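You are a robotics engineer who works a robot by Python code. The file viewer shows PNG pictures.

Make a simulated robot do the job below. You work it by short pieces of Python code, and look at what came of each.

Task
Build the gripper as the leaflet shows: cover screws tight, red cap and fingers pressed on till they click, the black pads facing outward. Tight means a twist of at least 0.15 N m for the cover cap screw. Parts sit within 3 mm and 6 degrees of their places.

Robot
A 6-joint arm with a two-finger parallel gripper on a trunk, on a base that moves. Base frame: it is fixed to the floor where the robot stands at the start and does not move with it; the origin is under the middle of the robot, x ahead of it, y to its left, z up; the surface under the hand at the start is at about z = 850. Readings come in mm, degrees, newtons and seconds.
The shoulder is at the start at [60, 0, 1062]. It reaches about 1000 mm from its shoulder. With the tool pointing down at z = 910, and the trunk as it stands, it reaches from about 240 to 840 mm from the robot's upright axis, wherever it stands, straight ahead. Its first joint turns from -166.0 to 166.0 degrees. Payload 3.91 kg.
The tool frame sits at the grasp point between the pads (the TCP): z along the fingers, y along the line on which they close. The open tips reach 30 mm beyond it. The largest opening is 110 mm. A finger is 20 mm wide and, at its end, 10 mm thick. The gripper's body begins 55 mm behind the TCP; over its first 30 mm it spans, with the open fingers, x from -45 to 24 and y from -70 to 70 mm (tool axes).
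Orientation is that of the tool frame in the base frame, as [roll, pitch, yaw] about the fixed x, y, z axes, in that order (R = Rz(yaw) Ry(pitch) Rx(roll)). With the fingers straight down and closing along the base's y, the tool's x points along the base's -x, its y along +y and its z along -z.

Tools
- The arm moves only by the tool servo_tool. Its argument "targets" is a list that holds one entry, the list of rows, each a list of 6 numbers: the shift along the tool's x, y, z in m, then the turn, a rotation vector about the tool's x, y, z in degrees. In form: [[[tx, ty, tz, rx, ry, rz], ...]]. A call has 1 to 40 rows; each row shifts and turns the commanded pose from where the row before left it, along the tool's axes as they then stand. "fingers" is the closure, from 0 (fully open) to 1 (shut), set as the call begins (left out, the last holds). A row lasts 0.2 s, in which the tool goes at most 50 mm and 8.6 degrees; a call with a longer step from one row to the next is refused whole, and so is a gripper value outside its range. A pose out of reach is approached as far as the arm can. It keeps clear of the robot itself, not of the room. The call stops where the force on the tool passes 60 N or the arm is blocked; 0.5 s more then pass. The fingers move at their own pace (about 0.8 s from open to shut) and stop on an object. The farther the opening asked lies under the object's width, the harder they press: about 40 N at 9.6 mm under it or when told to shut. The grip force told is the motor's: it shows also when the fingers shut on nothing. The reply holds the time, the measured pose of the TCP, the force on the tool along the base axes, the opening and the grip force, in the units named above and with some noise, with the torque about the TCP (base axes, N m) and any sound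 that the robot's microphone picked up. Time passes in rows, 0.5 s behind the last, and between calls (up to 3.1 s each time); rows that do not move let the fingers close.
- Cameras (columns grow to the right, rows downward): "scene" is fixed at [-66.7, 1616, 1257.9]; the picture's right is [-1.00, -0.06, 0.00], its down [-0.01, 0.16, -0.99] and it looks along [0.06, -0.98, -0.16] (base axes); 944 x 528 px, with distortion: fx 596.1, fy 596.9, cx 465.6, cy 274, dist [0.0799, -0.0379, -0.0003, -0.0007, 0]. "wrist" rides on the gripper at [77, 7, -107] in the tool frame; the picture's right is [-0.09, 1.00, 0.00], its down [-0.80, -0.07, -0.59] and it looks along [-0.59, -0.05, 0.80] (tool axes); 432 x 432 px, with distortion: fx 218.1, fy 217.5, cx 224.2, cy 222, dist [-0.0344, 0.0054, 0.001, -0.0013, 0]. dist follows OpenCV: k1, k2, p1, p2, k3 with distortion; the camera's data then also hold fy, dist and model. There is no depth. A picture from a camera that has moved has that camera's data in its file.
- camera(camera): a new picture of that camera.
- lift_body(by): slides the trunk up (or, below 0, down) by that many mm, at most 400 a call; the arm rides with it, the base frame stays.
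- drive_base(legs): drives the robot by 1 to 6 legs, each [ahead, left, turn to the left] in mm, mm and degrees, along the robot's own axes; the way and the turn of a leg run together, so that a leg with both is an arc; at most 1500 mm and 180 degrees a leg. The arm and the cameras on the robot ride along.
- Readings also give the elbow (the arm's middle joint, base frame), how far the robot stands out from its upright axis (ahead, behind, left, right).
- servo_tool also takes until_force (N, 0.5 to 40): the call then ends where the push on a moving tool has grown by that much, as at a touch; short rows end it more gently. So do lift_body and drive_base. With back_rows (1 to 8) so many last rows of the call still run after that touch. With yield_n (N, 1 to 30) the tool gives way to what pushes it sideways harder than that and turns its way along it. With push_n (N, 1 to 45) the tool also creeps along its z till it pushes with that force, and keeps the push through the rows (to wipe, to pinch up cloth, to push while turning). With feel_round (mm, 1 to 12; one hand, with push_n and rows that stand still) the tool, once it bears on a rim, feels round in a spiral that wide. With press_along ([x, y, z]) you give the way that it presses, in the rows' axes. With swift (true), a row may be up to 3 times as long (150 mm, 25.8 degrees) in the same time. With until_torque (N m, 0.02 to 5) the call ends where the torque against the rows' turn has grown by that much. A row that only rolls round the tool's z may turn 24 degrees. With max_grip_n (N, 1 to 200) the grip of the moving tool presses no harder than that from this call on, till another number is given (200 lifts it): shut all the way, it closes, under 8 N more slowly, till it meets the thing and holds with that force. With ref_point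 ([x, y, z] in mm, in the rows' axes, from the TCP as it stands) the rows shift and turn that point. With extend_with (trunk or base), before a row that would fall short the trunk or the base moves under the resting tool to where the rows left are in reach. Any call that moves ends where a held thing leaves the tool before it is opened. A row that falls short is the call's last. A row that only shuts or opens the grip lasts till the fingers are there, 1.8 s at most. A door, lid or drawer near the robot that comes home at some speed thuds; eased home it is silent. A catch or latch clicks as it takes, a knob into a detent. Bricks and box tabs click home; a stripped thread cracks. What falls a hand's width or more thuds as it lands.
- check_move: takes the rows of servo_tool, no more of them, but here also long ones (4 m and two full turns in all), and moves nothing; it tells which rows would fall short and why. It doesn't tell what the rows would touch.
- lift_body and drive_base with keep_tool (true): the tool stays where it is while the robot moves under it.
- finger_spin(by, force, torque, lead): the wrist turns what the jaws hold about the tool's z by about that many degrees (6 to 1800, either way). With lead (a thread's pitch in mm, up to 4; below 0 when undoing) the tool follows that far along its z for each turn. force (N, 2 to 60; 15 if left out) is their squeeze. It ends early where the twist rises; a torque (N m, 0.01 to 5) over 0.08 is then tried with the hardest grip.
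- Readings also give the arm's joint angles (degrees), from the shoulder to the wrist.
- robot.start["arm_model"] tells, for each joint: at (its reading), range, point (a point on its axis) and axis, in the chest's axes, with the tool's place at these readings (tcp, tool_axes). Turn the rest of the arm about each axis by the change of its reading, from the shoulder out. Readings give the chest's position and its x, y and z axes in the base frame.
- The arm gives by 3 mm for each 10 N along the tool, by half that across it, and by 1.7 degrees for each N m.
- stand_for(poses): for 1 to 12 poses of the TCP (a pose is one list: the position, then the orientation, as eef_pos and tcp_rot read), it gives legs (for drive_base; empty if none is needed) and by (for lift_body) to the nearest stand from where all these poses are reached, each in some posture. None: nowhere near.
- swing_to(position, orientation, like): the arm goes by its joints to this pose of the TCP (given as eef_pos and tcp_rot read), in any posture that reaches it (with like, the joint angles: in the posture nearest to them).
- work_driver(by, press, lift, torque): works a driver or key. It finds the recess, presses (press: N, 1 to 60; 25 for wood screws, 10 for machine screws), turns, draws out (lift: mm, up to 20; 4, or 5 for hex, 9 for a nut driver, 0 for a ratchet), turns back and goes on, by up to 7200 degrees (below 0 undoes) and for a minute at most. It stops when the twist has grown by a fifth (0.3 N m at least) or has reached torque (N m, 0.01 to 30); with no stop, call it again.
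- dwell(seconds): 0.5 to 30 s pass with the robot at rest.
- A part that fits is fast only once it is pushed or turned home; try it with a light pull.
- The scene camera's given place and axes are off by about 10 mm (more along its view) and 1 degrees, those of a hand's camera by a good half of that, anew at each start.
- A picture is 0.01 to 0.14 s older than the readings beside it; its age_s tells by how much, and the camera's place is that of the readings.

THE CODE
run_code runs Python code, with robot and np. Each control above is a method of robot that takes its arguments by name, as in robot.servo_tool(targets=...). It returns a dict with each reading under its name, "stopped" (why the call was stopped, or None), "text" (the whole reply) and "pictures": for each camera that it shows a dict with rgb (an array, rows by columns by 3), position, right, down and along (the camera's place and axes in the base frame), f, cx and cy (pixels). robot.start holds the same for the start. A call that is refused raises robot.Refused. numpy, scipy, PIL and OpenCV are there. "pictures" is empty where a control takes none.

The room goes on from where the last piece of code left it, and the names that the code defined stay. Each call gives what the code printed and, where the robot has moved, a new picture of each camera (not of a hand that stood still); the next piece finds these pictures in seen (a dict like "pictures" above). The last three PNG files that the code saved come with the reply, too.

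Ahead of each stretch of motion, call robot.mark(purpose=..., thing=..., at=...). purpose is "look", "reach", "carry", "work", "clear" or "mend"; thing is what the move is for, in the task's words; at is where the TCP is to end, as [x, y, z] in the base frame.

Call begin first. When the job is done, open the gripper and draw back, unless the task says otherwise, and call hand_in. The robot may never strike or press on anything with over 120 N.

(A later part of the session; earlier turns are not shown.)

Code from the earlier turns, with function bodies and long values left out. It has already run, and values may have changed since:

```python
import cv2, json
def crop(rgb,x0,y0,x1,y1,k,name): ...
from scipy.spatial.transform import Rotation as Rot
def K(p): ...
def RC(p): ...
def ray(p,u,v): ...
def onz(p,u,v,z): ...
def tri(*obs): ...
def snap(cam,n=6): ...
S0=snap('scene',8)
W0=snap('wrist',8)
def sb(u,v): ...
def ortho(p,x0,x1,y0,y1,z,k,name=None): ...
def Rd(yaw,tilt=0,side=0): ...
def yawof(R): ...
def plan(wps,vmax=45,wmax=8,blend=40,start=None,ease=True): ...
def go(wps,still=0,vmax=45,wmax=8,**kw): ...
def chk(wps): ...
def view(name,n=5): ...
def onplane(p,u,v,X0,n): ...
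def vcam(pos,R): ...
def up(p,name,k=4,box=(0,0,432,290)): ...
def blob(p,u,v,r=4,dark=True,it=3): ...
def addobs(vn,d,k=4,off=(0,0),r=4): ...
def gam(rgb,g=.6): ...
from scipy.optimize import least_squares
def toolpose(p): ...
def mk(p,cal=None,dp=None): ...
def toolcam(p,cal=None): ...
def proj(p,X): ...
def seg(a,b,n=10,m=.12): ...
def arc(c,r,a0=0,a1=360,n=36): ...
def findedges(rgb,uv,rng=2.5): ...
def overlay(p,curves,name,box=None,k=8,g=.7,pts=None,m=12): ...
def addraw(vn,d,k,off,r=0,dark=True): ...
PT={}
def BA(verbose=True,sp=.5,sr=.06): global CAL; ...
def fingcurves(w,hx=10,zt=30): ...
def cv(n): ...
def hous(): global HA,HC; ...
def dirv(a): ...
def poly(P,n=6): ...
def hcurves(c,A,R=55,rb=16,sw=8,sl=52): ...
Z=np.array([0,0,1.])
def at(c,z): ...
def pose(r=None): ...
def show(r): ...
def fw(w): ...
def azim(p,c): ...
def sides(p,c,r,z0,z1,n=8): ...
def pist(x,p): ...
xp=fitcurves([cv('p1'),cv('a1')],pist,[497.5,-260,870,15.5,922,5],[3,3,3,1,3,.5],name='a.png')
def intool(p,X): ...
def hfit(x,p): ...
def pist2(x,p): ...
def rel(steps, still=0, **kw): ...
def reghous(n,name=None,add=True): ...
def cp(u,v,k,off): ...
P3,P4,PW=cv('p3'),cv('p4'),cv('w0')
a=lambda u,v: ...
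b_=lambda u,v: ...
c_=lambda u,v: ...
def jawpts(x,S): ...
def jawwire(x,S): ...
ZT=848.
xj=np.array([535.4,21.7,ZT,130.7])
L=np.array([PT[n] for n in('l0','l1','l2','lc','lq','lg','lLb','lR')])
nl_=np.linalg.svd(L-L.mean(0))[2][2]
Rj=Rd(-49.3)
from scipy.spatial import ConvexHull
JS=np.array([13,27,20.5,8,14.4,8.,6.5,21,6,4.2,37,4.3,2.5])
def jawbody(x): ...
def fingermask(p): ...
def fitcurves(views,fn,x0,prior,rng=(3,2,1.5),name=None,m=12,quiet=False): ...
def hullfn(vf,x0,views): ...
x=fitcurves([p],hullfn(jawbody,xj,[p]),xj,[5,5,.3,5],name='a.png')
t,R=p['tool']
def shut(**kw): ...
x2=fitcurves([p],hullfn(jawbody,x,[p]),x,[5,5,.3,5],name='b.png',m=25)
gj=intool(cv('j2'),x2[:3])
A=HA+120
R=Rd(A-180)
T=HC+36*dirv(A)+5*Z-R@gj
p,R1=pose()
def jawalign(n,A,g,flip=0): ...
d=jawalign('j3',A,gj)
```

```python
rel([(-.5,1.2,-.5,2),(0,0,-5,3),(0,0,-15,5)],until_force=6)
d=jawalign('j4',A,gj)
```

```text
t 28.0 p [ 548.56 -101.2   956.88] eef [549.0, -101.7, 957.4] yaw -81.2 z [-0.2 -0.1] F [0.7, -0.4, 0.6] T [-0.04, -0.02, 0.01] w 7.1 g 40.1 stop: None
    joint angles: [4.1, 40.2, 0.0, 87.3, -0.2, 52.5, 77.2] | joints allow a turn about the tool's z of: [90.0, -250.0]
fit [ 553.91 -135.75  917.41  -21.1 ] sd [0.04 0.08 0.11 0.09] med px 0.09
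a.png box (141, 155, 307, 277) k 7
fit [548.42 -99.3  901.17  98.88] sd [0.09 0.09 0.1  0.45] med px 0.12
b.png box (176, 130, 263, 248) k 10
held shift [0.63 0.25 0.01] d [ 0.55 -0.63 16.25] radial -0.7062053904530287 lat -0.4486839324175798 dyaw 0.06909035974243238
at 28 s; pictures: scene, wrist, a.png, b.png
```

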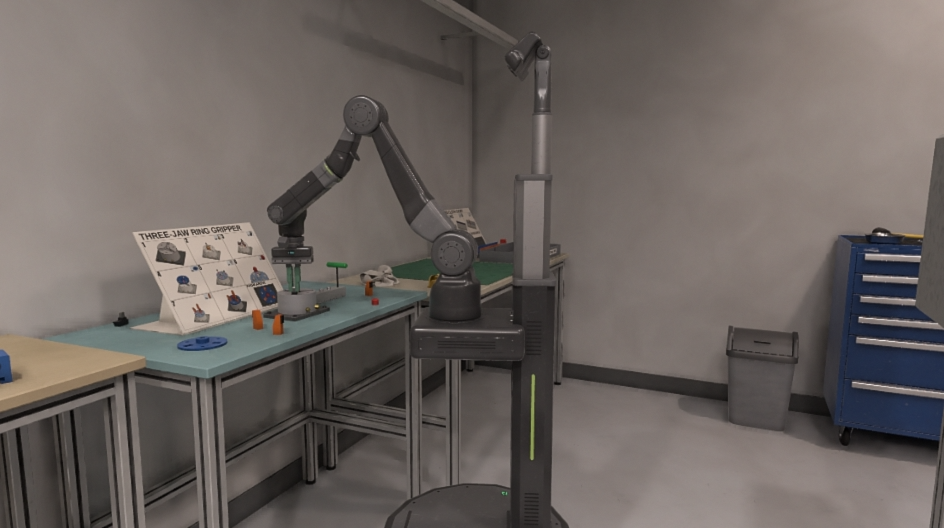

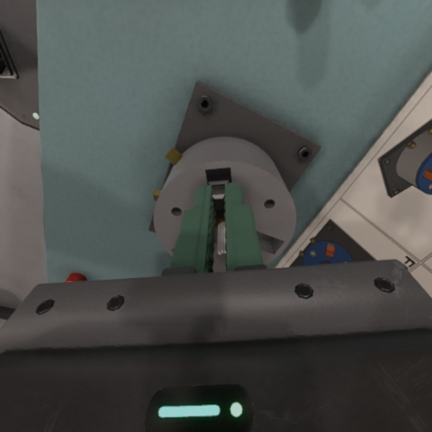

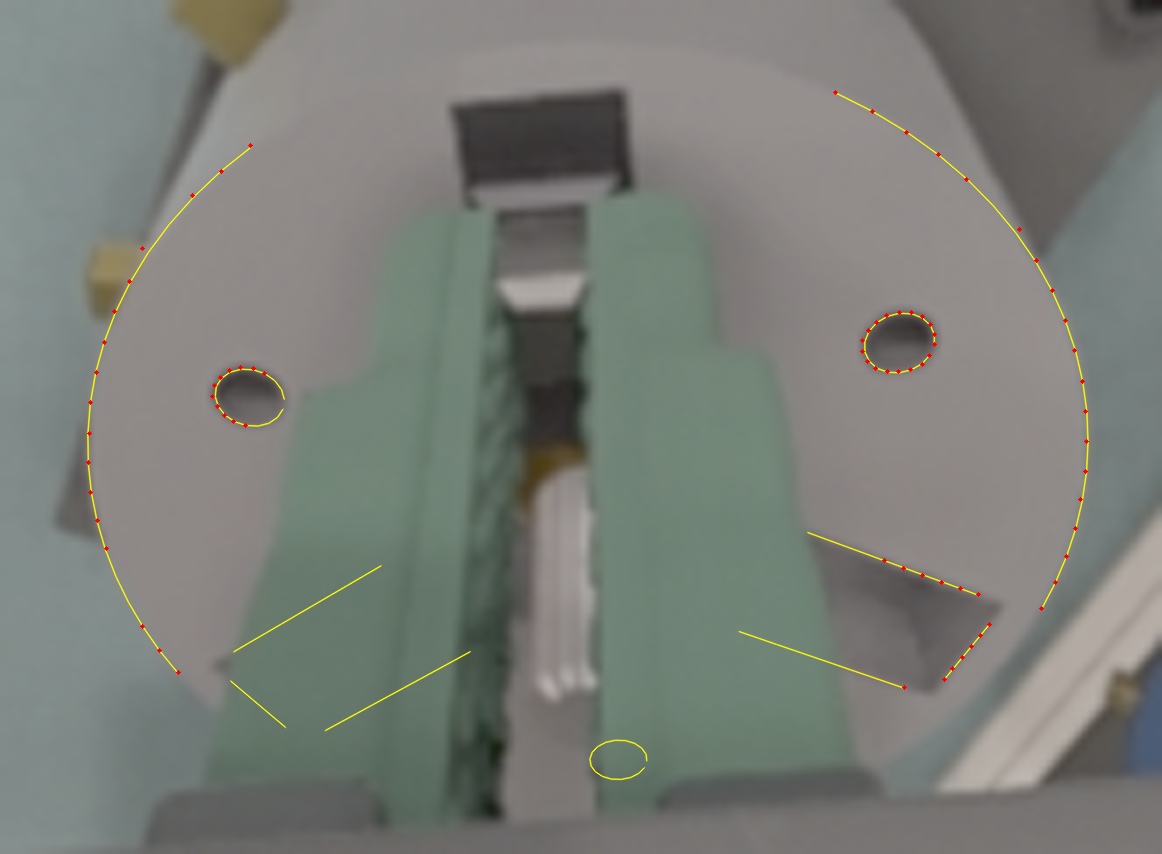

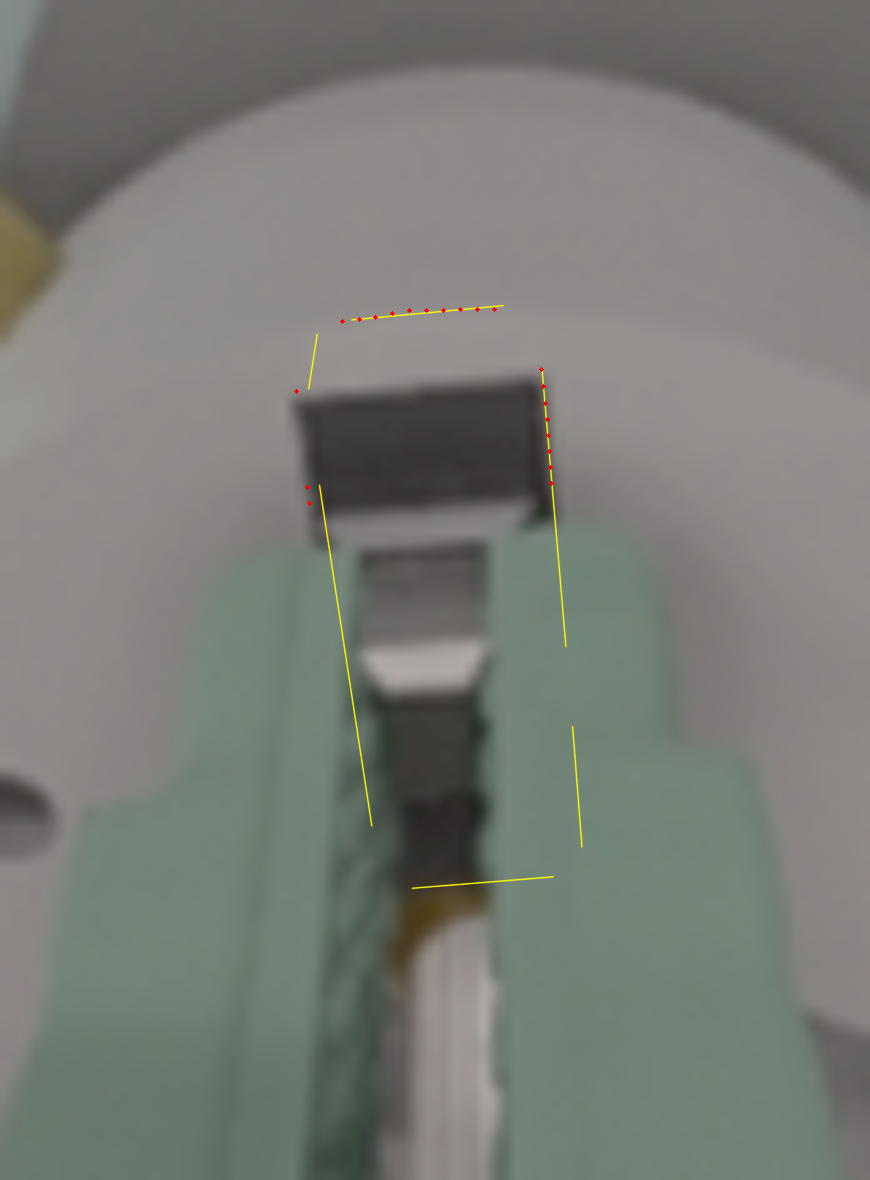

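```python
L0=L.mean(0);print('n',nl_,np.degrees(np.arctan2(nl_[1],nl_[0])))
def lf(u,v): return onplane(cv('leaf'),419-((u+.5)/4-.5),259-((v+.5)/4-.5),L0,nl_)
for uv in[(430,128),(1140,80),(1345,145),(205,175),(60,1035),(1578,1035)]: print(lf(*uv))
lL=onplane(PW,*cp(1472,325,7,(0,195)),L0,nl_);print('lL',lL)
# register the scene camera
eh=np.cross(nl_,Z);eh/=np.linalg.norm(eh);eh*=np.sign(eh[1]);ev=np.cross(nl_,eh);ev*=np.sign(ev[2])
hgt=(lf(430,128)-lL)@ev;TL=lL+hgt*ev;TR=PT['lR']+hgt*ev;print(TL,TR,hgt)
SP=[(TL,cp(87,156,7,(120,210))),(TR,cp(906,86,7,(120,210))),(lL,cp(437,872,7,(120,210))),(at(xp,ZT+70),cp(372,165,28,(315,278))),(HC,cp(470,324,7,(230,245))),(PT['b2'],cp(455,497,7,(230,245)))]
cc=onz(PW,*cp(1202,510,5,(0,110)),ZT+18);SP.append((cc,cp(578,893,7,(120,210))));print('cover',cc)
tcn=onz(PW,324.5,155.5,ZT);SP.append((tcn,cp(472,495,4,(90,245))))
def scam(x):
    Rc=Rot.from_rotvec(x[3:],degrees=True).as_matrix()@RC(S0);return dict(S0,position=S0['position']+x[:3],right=Rc[:,0],down=Rc[:,1],along=Rc[:,2])
s_=least_squares(lambda x:np.r_[(proj(scam(x),[a for a,b in SP])-[b for a,b in SP]).ravel()/.5,x/[10,20,10,1,1,1]],np.zeros(6));print(s_.x,s_.fun*.5);SC=scam(s_.x)
jl=onz(SC,*cp(465,203,28,(105,305)),ZT+37);print('jawL',jl,onz(SC,*cp(280,598,28,(105,305)),ZT),onz(SC,*cp(420,603,28,(105,305)),ZT),onz(SC,*cp(660,520,28,(105,305)),ZT))
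print('table back',[onz(SC,*sb(*uv),ZT) for uv in[(0,333),(270,276),(850,145)]])
jr=onz(cv('a1'),*cp(693,1043,4,(0,0)),ZT+37);print('jawR',jr,tri((cv('a1'),*cp(693,1043,4,(0,0))),(SC,*sb(830,161))))
x0=np.r_[jr[:2],ZT,215];vs=[cv('a1'),cv('a2'),cv('p3')];xr=fitcurves(vs,hullfn(jawbody,x0,vs),x0,[5,5,.3,20])
overlay(cv('a1'),jawwire(xr,JS),'a.png',g=.5)
crop(gam(S0['rgb'],.7),0,200,260,420,5,'b.png')
```

```text
n [-0.82  0.28  0.5 ] 161.1657367363428
[ 874.91   -3.91 1112.02]
[ 789.28 -255.23 1112.17]
[ 753.26 -313.76 1085.93]
[ 896.91   80.99 1100.65]
[773.19 123.33 874.81]
[ 634.6  -270.56  867.89]
lL [762.64 129.26 854.26]
[ 903.9    81.08 1112.02] [ 767.4  -315.5  1110.15] 297.84699075163695
cover [671.26 211.22 866.  ]
[-10.94 -11.04   0.02  -0.15   0.04   0.45] [-0.41 -0.06  0.14  0.29  0.63 -0.93  0.43  0.6  -0.26  0.23 -0.19 -0.87 -1.15  0.56  0.83  0.22 -0.55 -0.28  0.   -0.08  0.02  0.23]
jawL [987.9   27.13 885.  ] [1001.19   39.85  848.  ] [986.52  41.06 848.  ] [984.53   7.17 848.  ]
table back [array([1052.72,   64.68,  848.  ]), array([ 972.7 , -111.37,  848.  ]), array([ 739.26, -706.4 ,  848.  ])]
jawR [ 655.97 -426.32  885.  ] (array([ 658.77, -428.23,  882.52]), [0.64, 0.64])
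fit [ 657.04 -430.02  848.11  210.74] sd [0.26 0.31 0.28 0.96] med px 0.12
a.png box (154, 231, 199, 274) k 14
at 28 s; pictures: a.png, b.png
```

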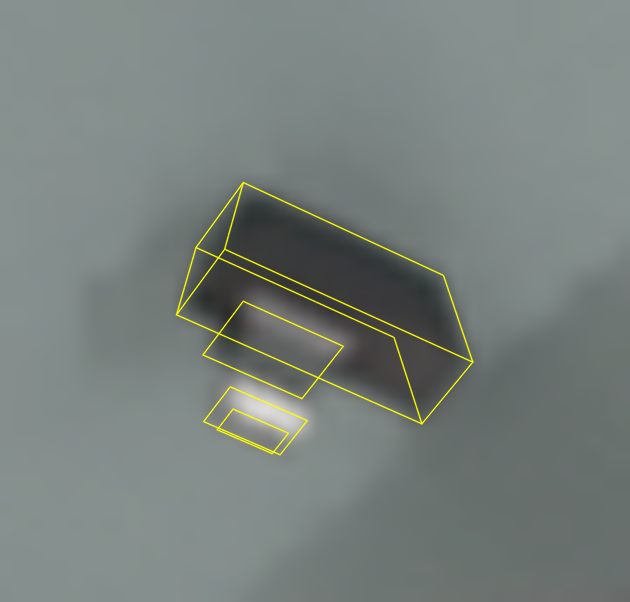

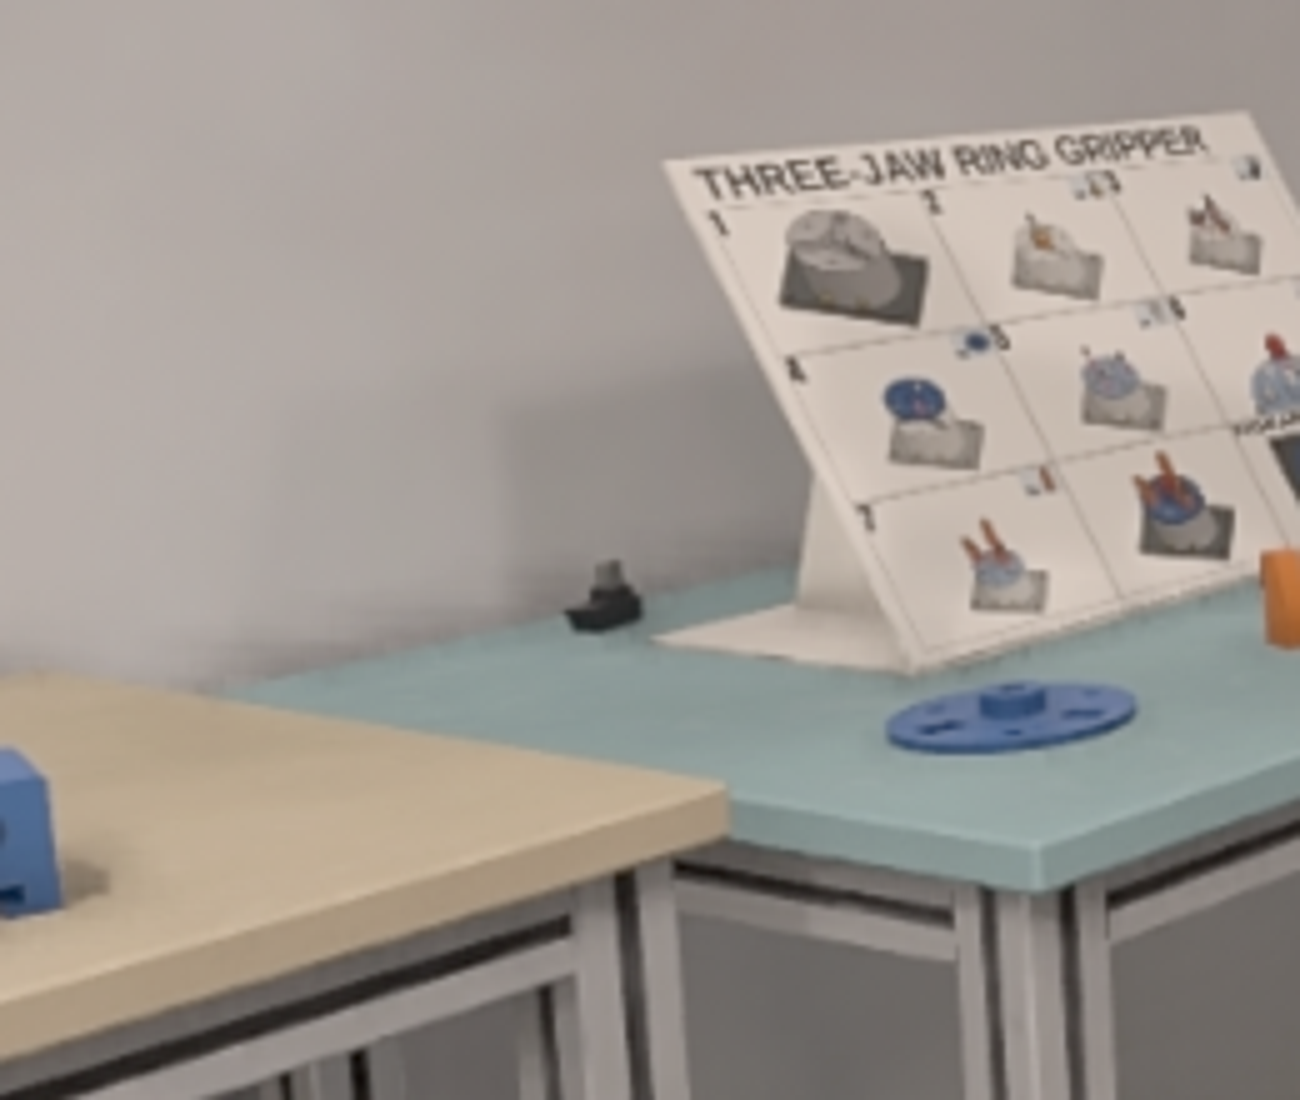

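```python
kb=tri((cv('p1'),*cp(396,943,4,(0,0))),(SC,*cp(633,248,28,(315,278))));print('key at block',kb)
kb=kb[0];print('handle end',tri((cv('p1'),*cp(115,1058,4,(0,0))),(cv('a1'),*cp(108,432,12,(90,170))),(SC,*cp(818,143,7,(230,245)))))
print('far end',onplane(SC,*cp(678,134,7,(230,245)),kb,dirv(69)))
Sx=snap('scene',4);crop(gam(Sx['rgb'],.6),240,170,360,310,8,'a.png');crop(gam(S0['rgb'],.6),240,90,380,230,8,'b.png')
t,R=toolpose(W0);overlay(SC,[poly([t+R@np.array(x) for x in[(0,0,30),(0,0,-205),(0,0,-107),(77,7,-107)]])]+[arc(t+h*Z,r) for h,r in((55,83),(205,50))],'c.png',box=(240,90,380,230),k=8)
```

```text
key at block (array([ 512.53, -417.44,  881.2 ]), [1.6, 1.6])
handle end (array([ 475.48, -403.56,  959.41]), [0.39, 0.57, 0.37])
far end [ 553.96 -433.34  958.52]
c.png box (240, 90, 380, 230) k 8
at 28 s; pictures: a.png, b.png, c.png
```

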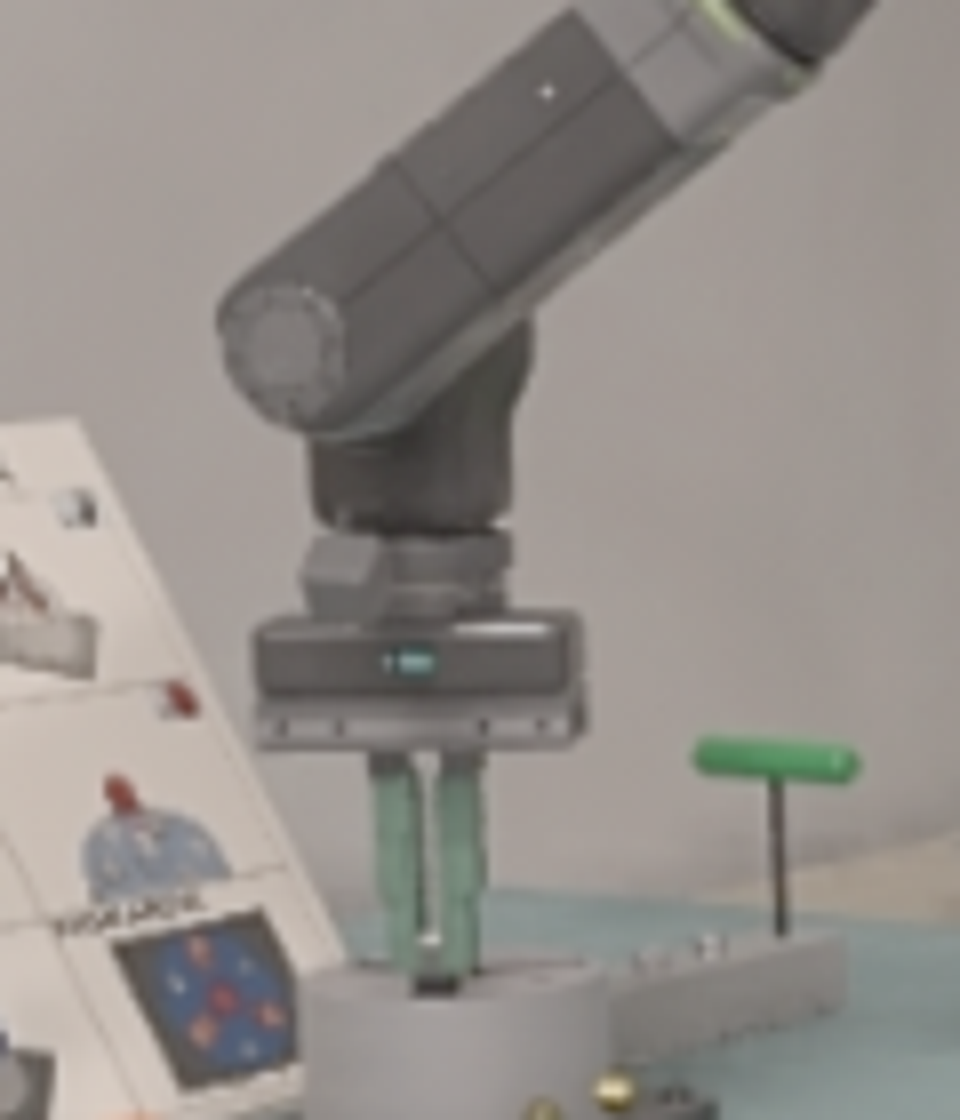

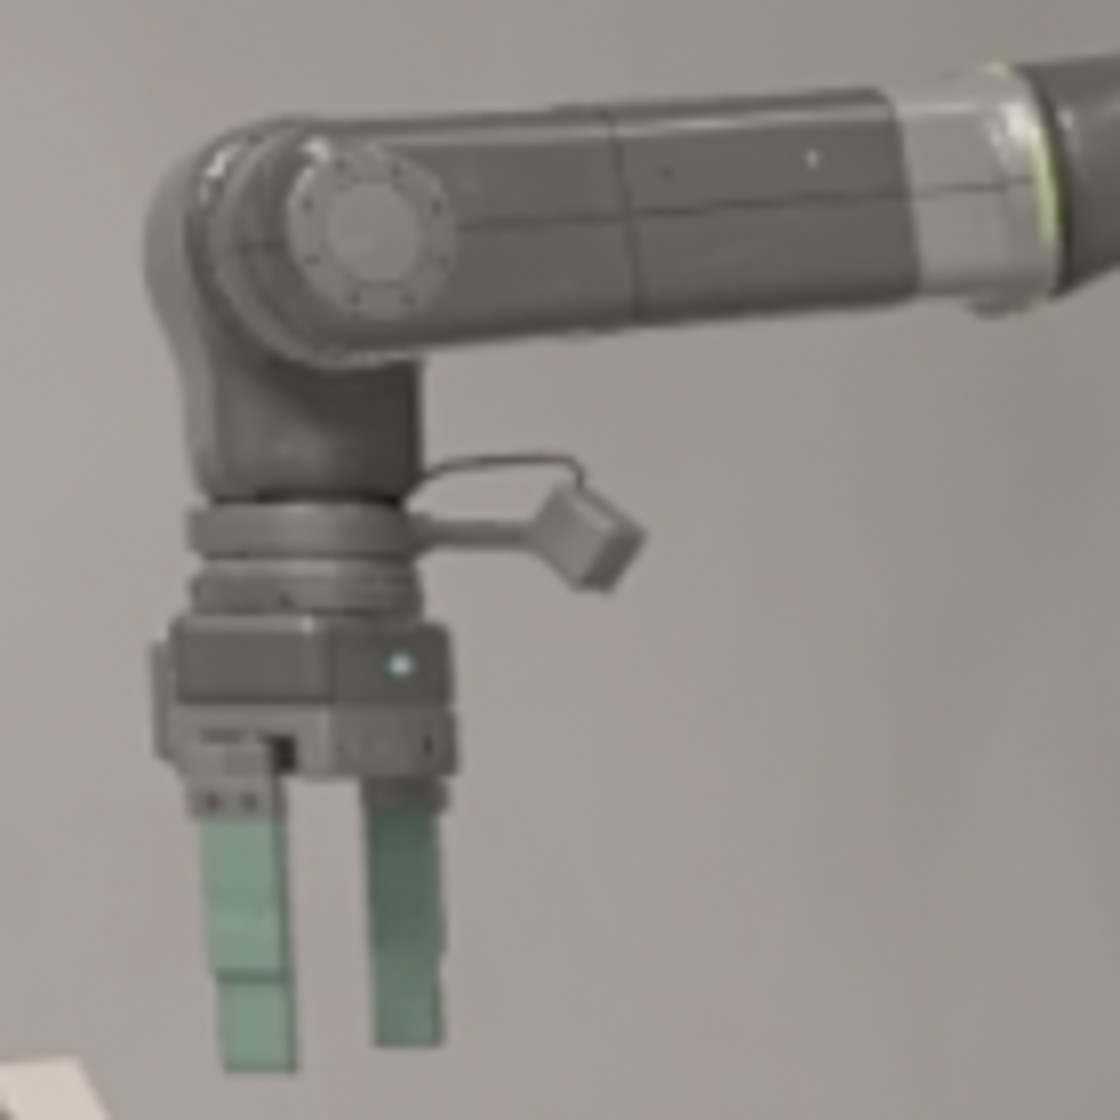

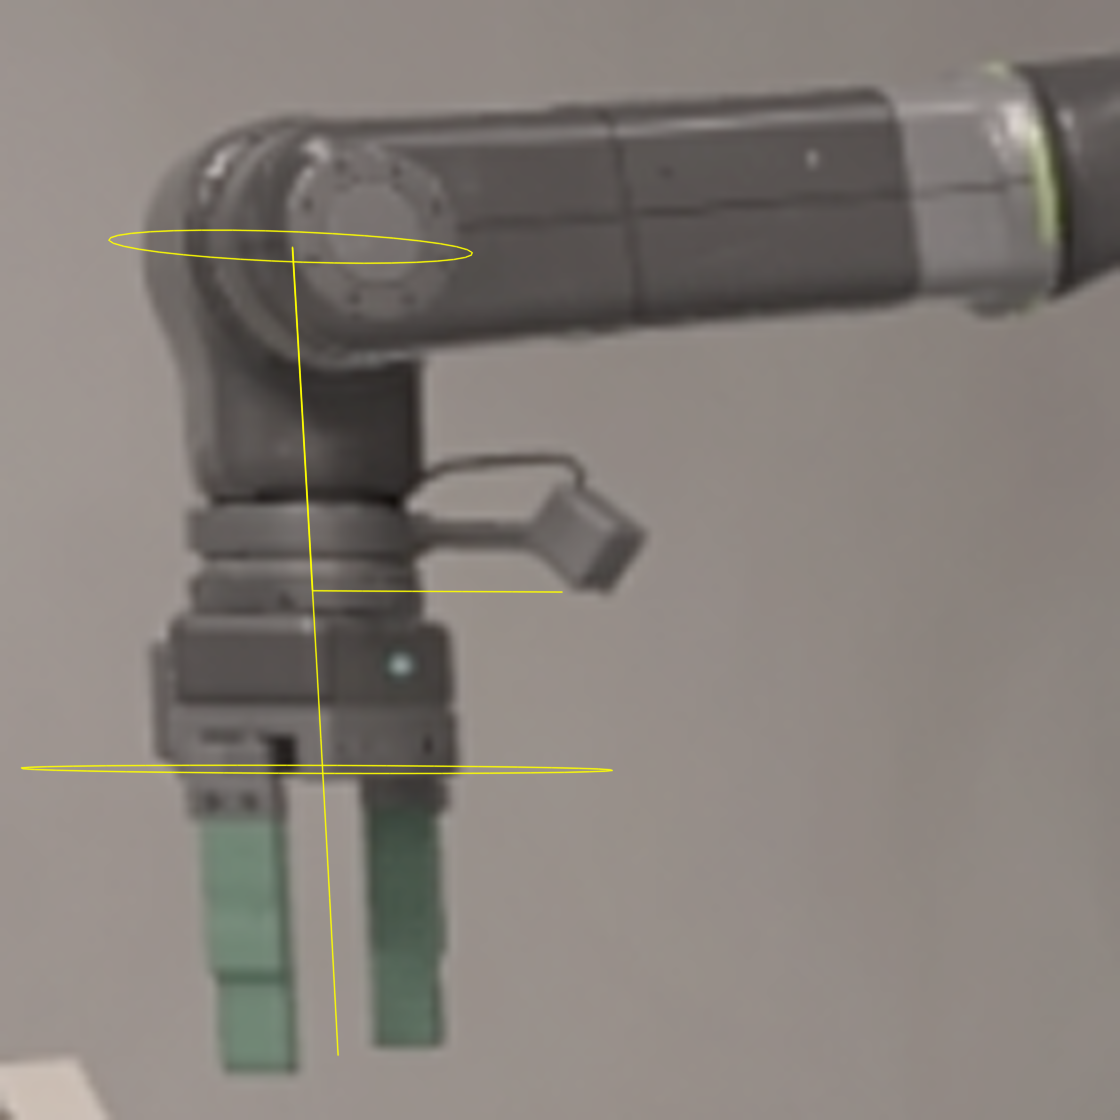

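```python
def release(w): return robot.servo_tool(targets=[[[0.]*6]],fingers=fw(w))
p,R=pose();Rj=Rd(32);T=np.array([657,-429,932.])
wp=[(at(p,990),R,25),((565,-190,1020),Rd(-50)),((600,-330,1030),Rd(-5)),((650,-422,995),Rd(26)),(T,Rj,30)]
chk(wp+[(T-30*Z,Rj)])
robot.mark(purpose='clear',thing='first jaw',at=[549,-101,990])
release(30)
robot.mark(purpose='reach',thing='second jaw',at=[657,-429,903])
go(wp,still=2)
view('k1');p=cv('k1');overlay(p,jawwire(xr,JS),'a.png',g=.5,m=25)
```

```text
every row is in reach
t 34.0 p [ 657.28 -430.31  934.55] eef [656.5, -428.6, 934.5] yaw 32.0 z [ 0.2 -0.1] F [0.1, -0.7, 0.5] T [0.0, -0.02, 0.02] w 30.3 g 0.0 stop: None
    mean force: [0.03, -0.08, -0.17] | joint angles: [30.6, 69.5, 0.0, 31.5, 0.0, 78.8, -62.6] | joints allow a turn about the tool's z of: [230.0, -110.0]
a.png box (184, 123, 257, 225) k 11
at 34 s; pictures: scene, wrist, a.png
```

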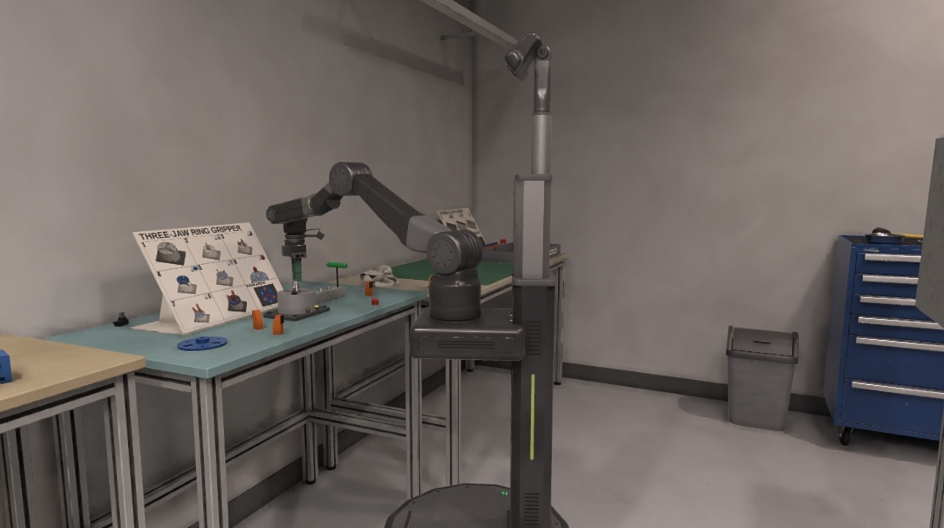

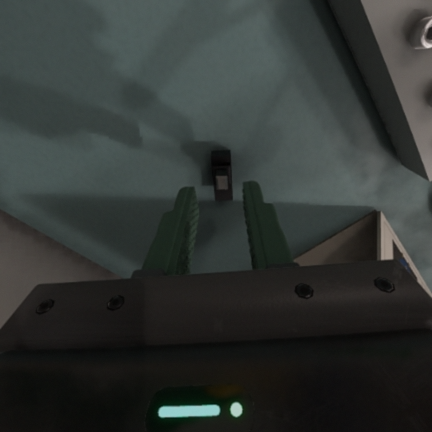

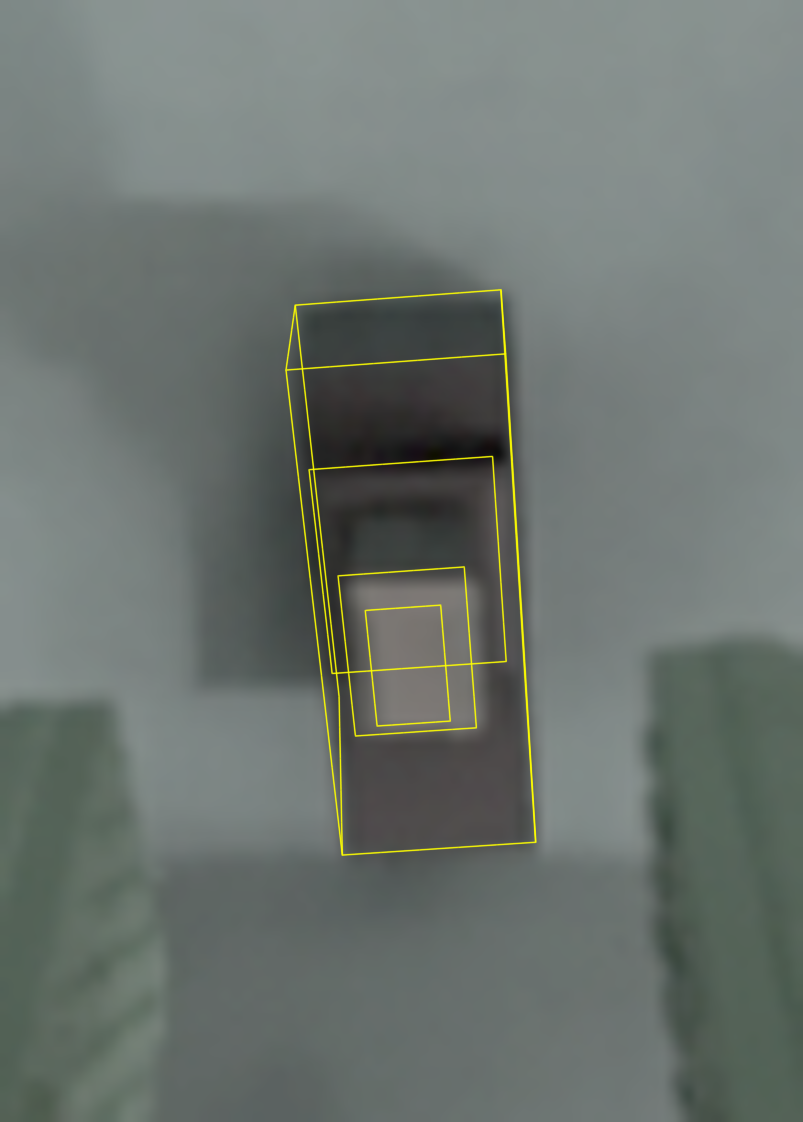

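```python
x=fitcurves([p],hullfn(jawbody,xr,[p]),xr,[5,5,1,5],name='a.png')
t,R=p['tool'];d=at(x,ZT+55)-t;dy=x[3]-180-yawof(R);print(d,dy)
rel([(d[0],d[1],d[2]*.6,2,dy),(0,0,d[2]*.4,2)],still=1)
shut()
view('k2');p=cv('k2');x[2]=ZT;x2=fitcurves([p],hullfn(jawbody,x,[p]),x,[5,5,.3,5],name='b.png',m=25)
gj2=intool(p,x2[:3]);print(gj2)
```

```text
fit [ 656.47 -429.8   849.82  210.21] sd [0.2  0.1  0.52 0.22] med px 0.10
a.png box (198, 137, 244, 212) k 14
[ -0.81   0.51 -31.55] -1.7486712461630738
t 35.1 p [ 653.89 -428.21  900.4 ] eef [656.2, -427.7, 902.0] yaw 30.2 z [ 0.4 -0.4] F [-0.1, -0.1, 0.1] T [0.01, -0.01, -0.03] w 30.3 g 0.0 stop: None
    joint angles: [30.5, 70.9, 0.0, 34.0, -0.1, 74.4, -60.7] | joints allow a turn about the tool's z of: [230.0, -110.0]
t 35.9 p [ 655.53 -428.43  903.79] eef [655.0, -426.7, 903.7] yaw 30.3 z [ 0.4 -0.4] F [-0.2, 0.9, 2.9] T [0.01, 0.03, -0.02] w 6.9 g 40.4 stop: None
    mean force: [0.01, -0.14, 1.79] | joint angles: [30.5, 70.9, 0.0, 33.8, -0.1, 74.7, -60.7] | joints allow a turn about the tool's z of: [230.0, -110.0]
fit [ 656.93 -428.5   847.97  209.71] sd [0.14 0.14 0.3  0.95] med px 0.06
b.png box (181, 139, 257, 246) k 11
[-1.02 -0.21 55.83]
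at 36 s; pictures: scene, wrist, a.png, b.png
```

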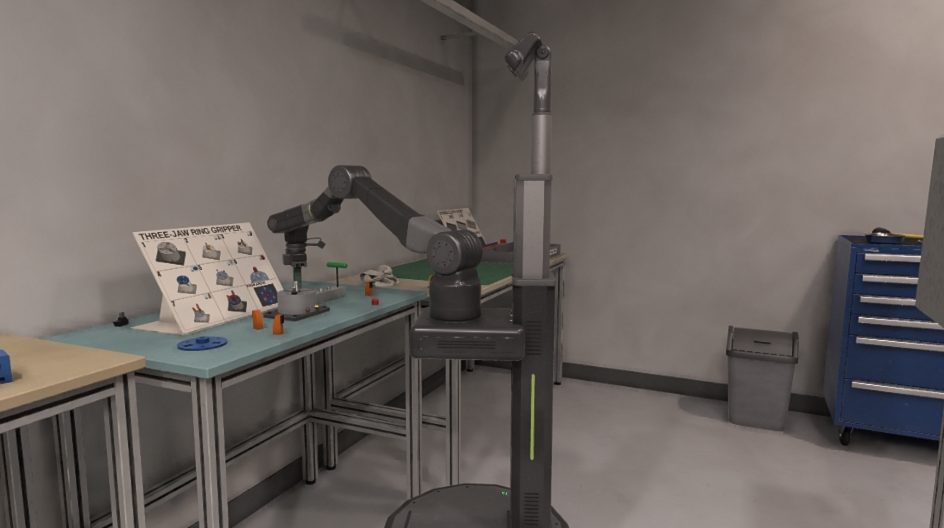

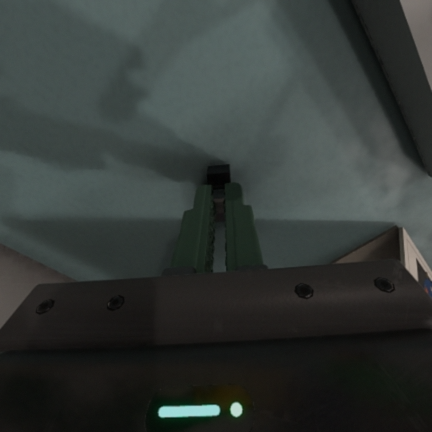

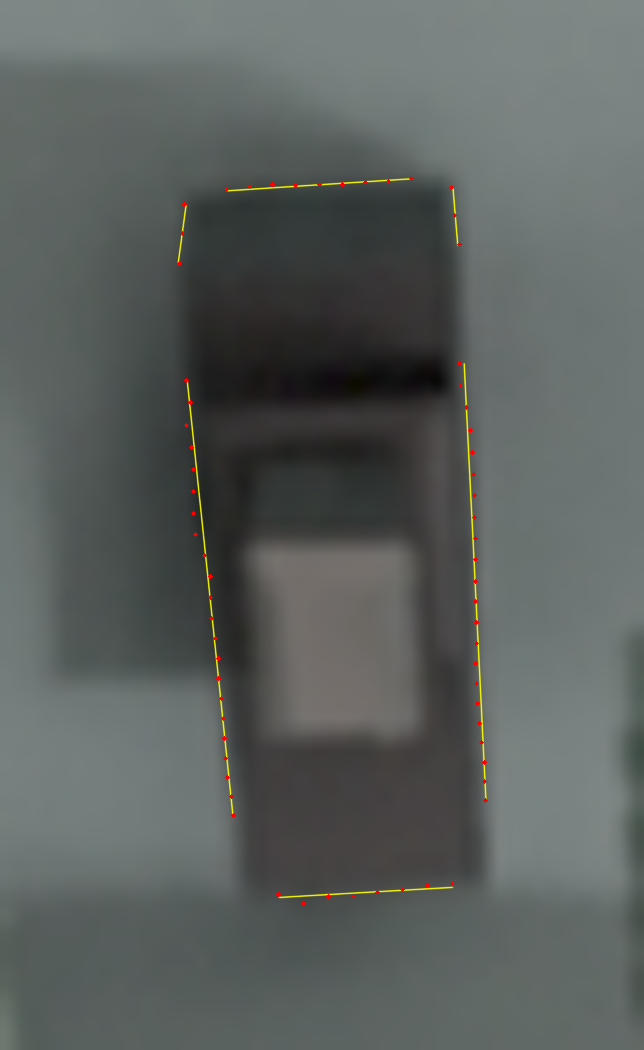

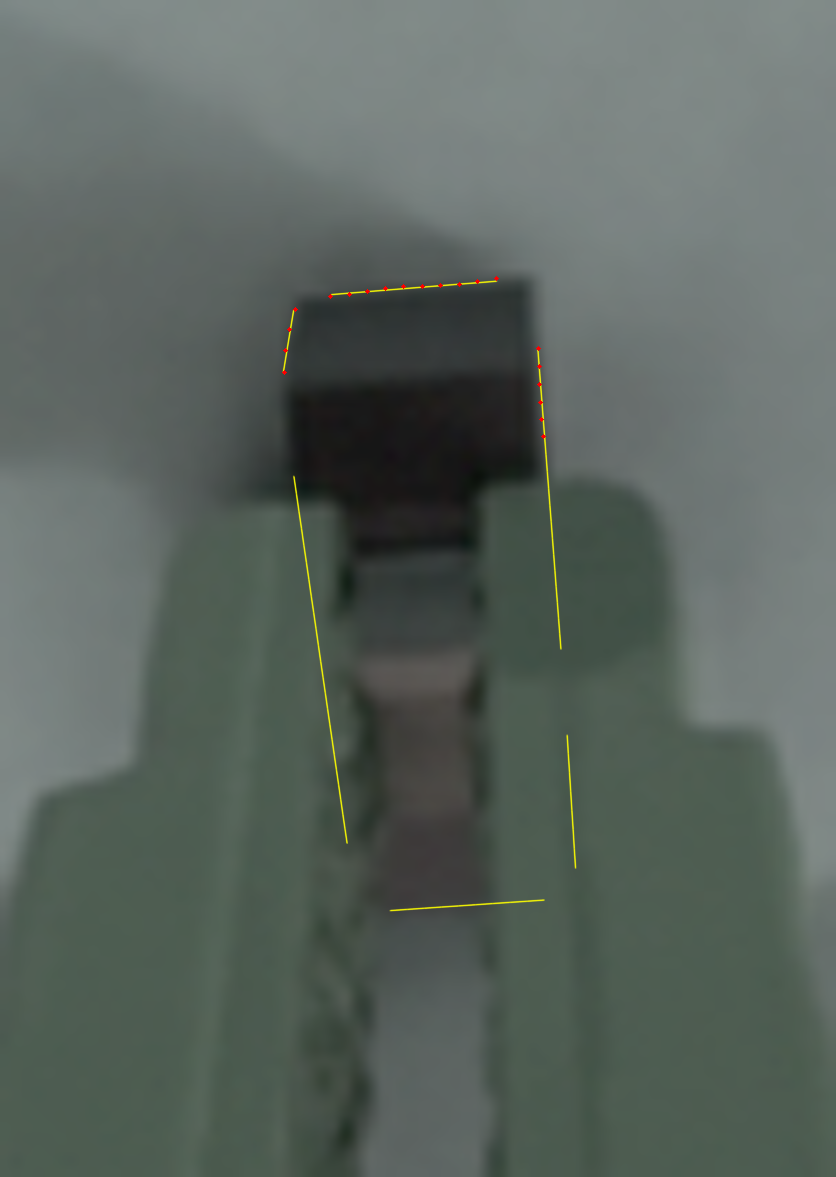

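```python
A=HA+240;R=Rd(A-180);T=HC+38*dirv(A)+6*Z-R@gj2
robot.mark(purpose='carry',thing='second jaw',at=[float(v) for v in T-22*Z])
p,R1=pose()
go([(p+25*Z,R1,25),((640,-415,985),R1),((580,-310,1015),Rd(35)),(at(T+15*dirv(A+45),1000),R),(T+6*Z,R,20),(T,R,10)],still=3)
d=jawalign('k3',A,gj2)
```

```text
t 39.7 p [ 525.56 -160.38  978.33] eef [526.5, -159.3, 978.3] yaw 38.8 z [-0.1  0.2] F [-0.5, 0.7, -0.8] T [-0.01, -0.04, 0.0] w 6.9 g 40.1 stop: None
    mean force: [-0.3, -0.02, -0.93] | joint angles: [11.3, 37.6, 0.0, 87.6, 0.3, 54.9, -50.3] | joints allow a turn about the tool's z of: [220.0, -120.0]
fit [ 555.06 -134.97  918.16  -21.22] sd [0.07 0.06 0.14 0.13] med px 0.08
a.png box (149, 149, 301, 264) k 7
fit [ 526.46 -159.67  922.51  218.71] sd [0.14 0.12 0.1  0.49] med px 0.04
b.png box (176, 134, 263, 251) k 10
held shift [ 0.11 -0.01  0.  ] d [ 0.64  2.14 -4.35] radial -1.8448389917207535 lat -1.2602596867665483 dyaw 0.001008724112807613
at 40 s; pictures: scene, wrist, a.png, b.png
```

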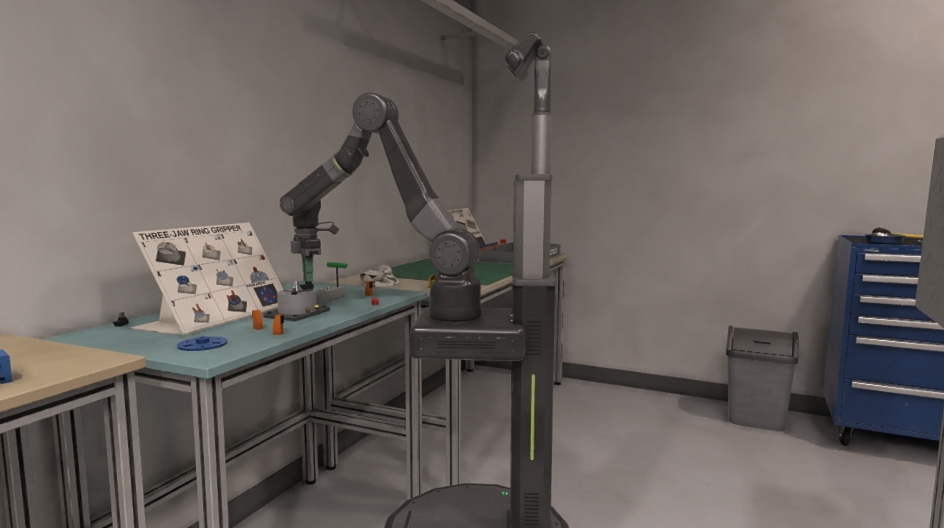

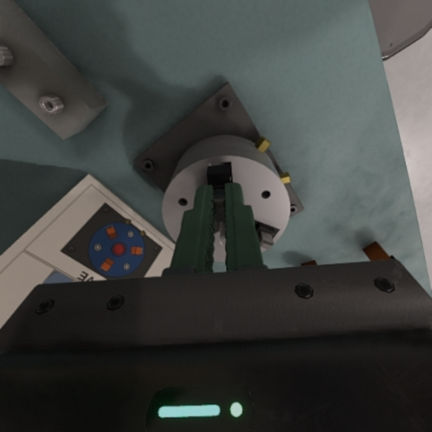

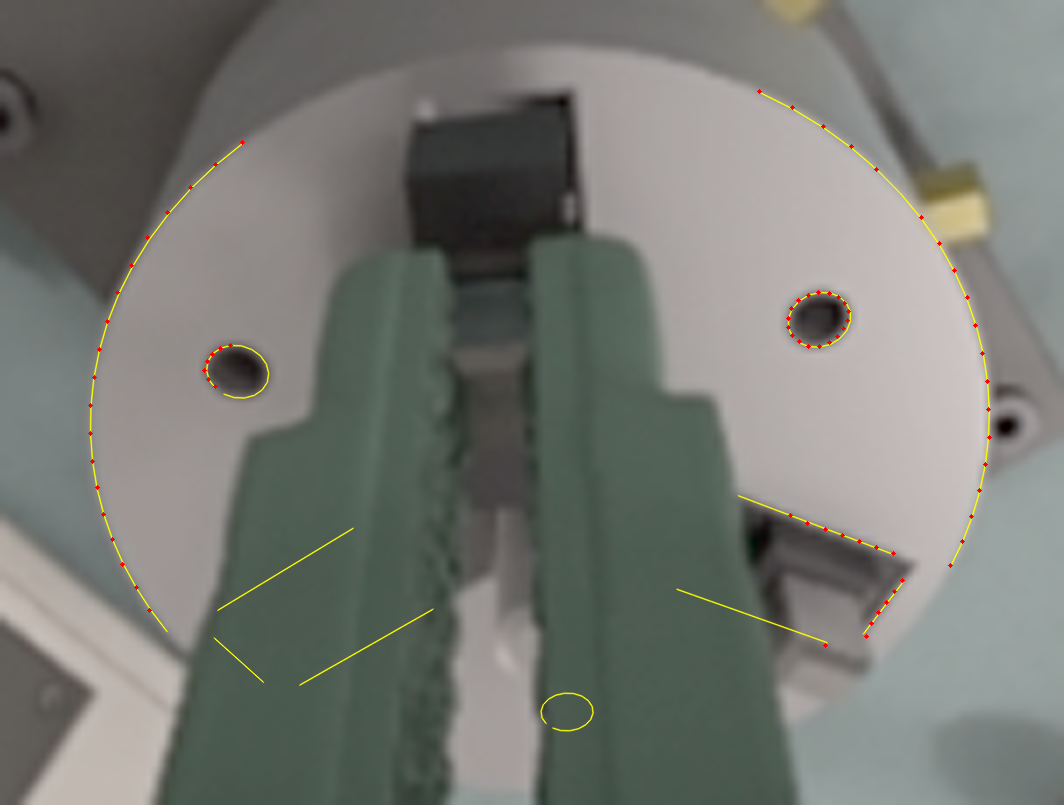

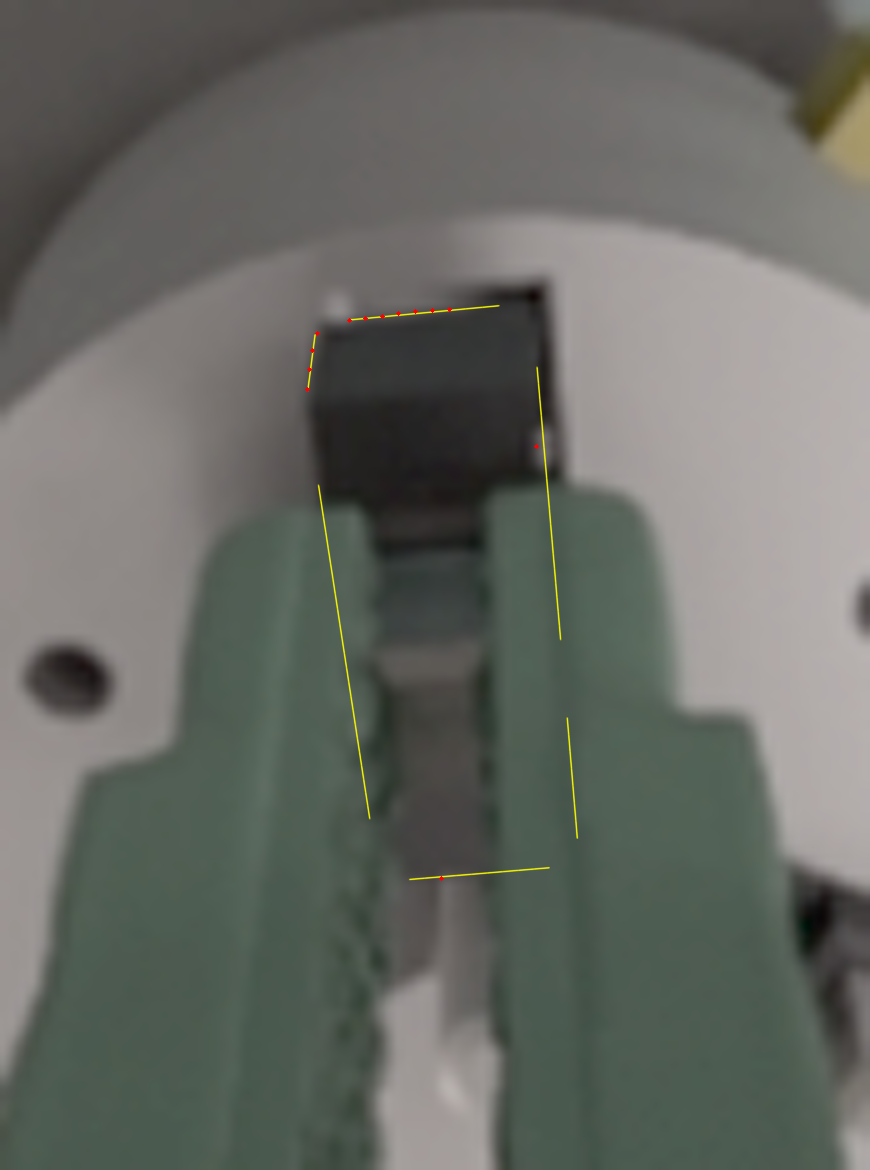

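```python
rel([(.5,1.8,-2,2),(0,0,-5,3),(0,0,-15.5,5)],until_force=6)
d=jawalign('k4',A,gj2)
```

```text
t 42.0 p [ 526.96 -158.43  958.41] eef [527.7, -158.1, 957.6] yaw 38.9 z [-0.1  0.2] F [0.0, -0.5, 0.6] T [0.03, 0.01, 0.03] w 6.9 g 40.4 stop: None
    joint angles: [11.1, 39.6, 0.0, 88.4, 0.4, 52.1, -50.1] | joints allow a turn about the tool's z of: [220.0, -120.0]
fit [ 555.44 -135.21  918.68  -21.02] sd [0.06 0.06 0.11 0.1 ] med px 0.09
a.png box (141, 158, 307, 278) k 7
fit [ 526.79 -157.93  902.59  218.97] sd [0.1  0.1  0.1  0.47] med px 0.08
b.png box (176, 132, 263, 250) k 10
held shift [-1.   -0.14  0.01] d [-0.33 -0.07 16.09] radial 0.3012854181910571 lat -0.15497162158588046 dyaw 0.11904101945867751
at 42 s; pictures: scene, wrist, a.png, b.png
```

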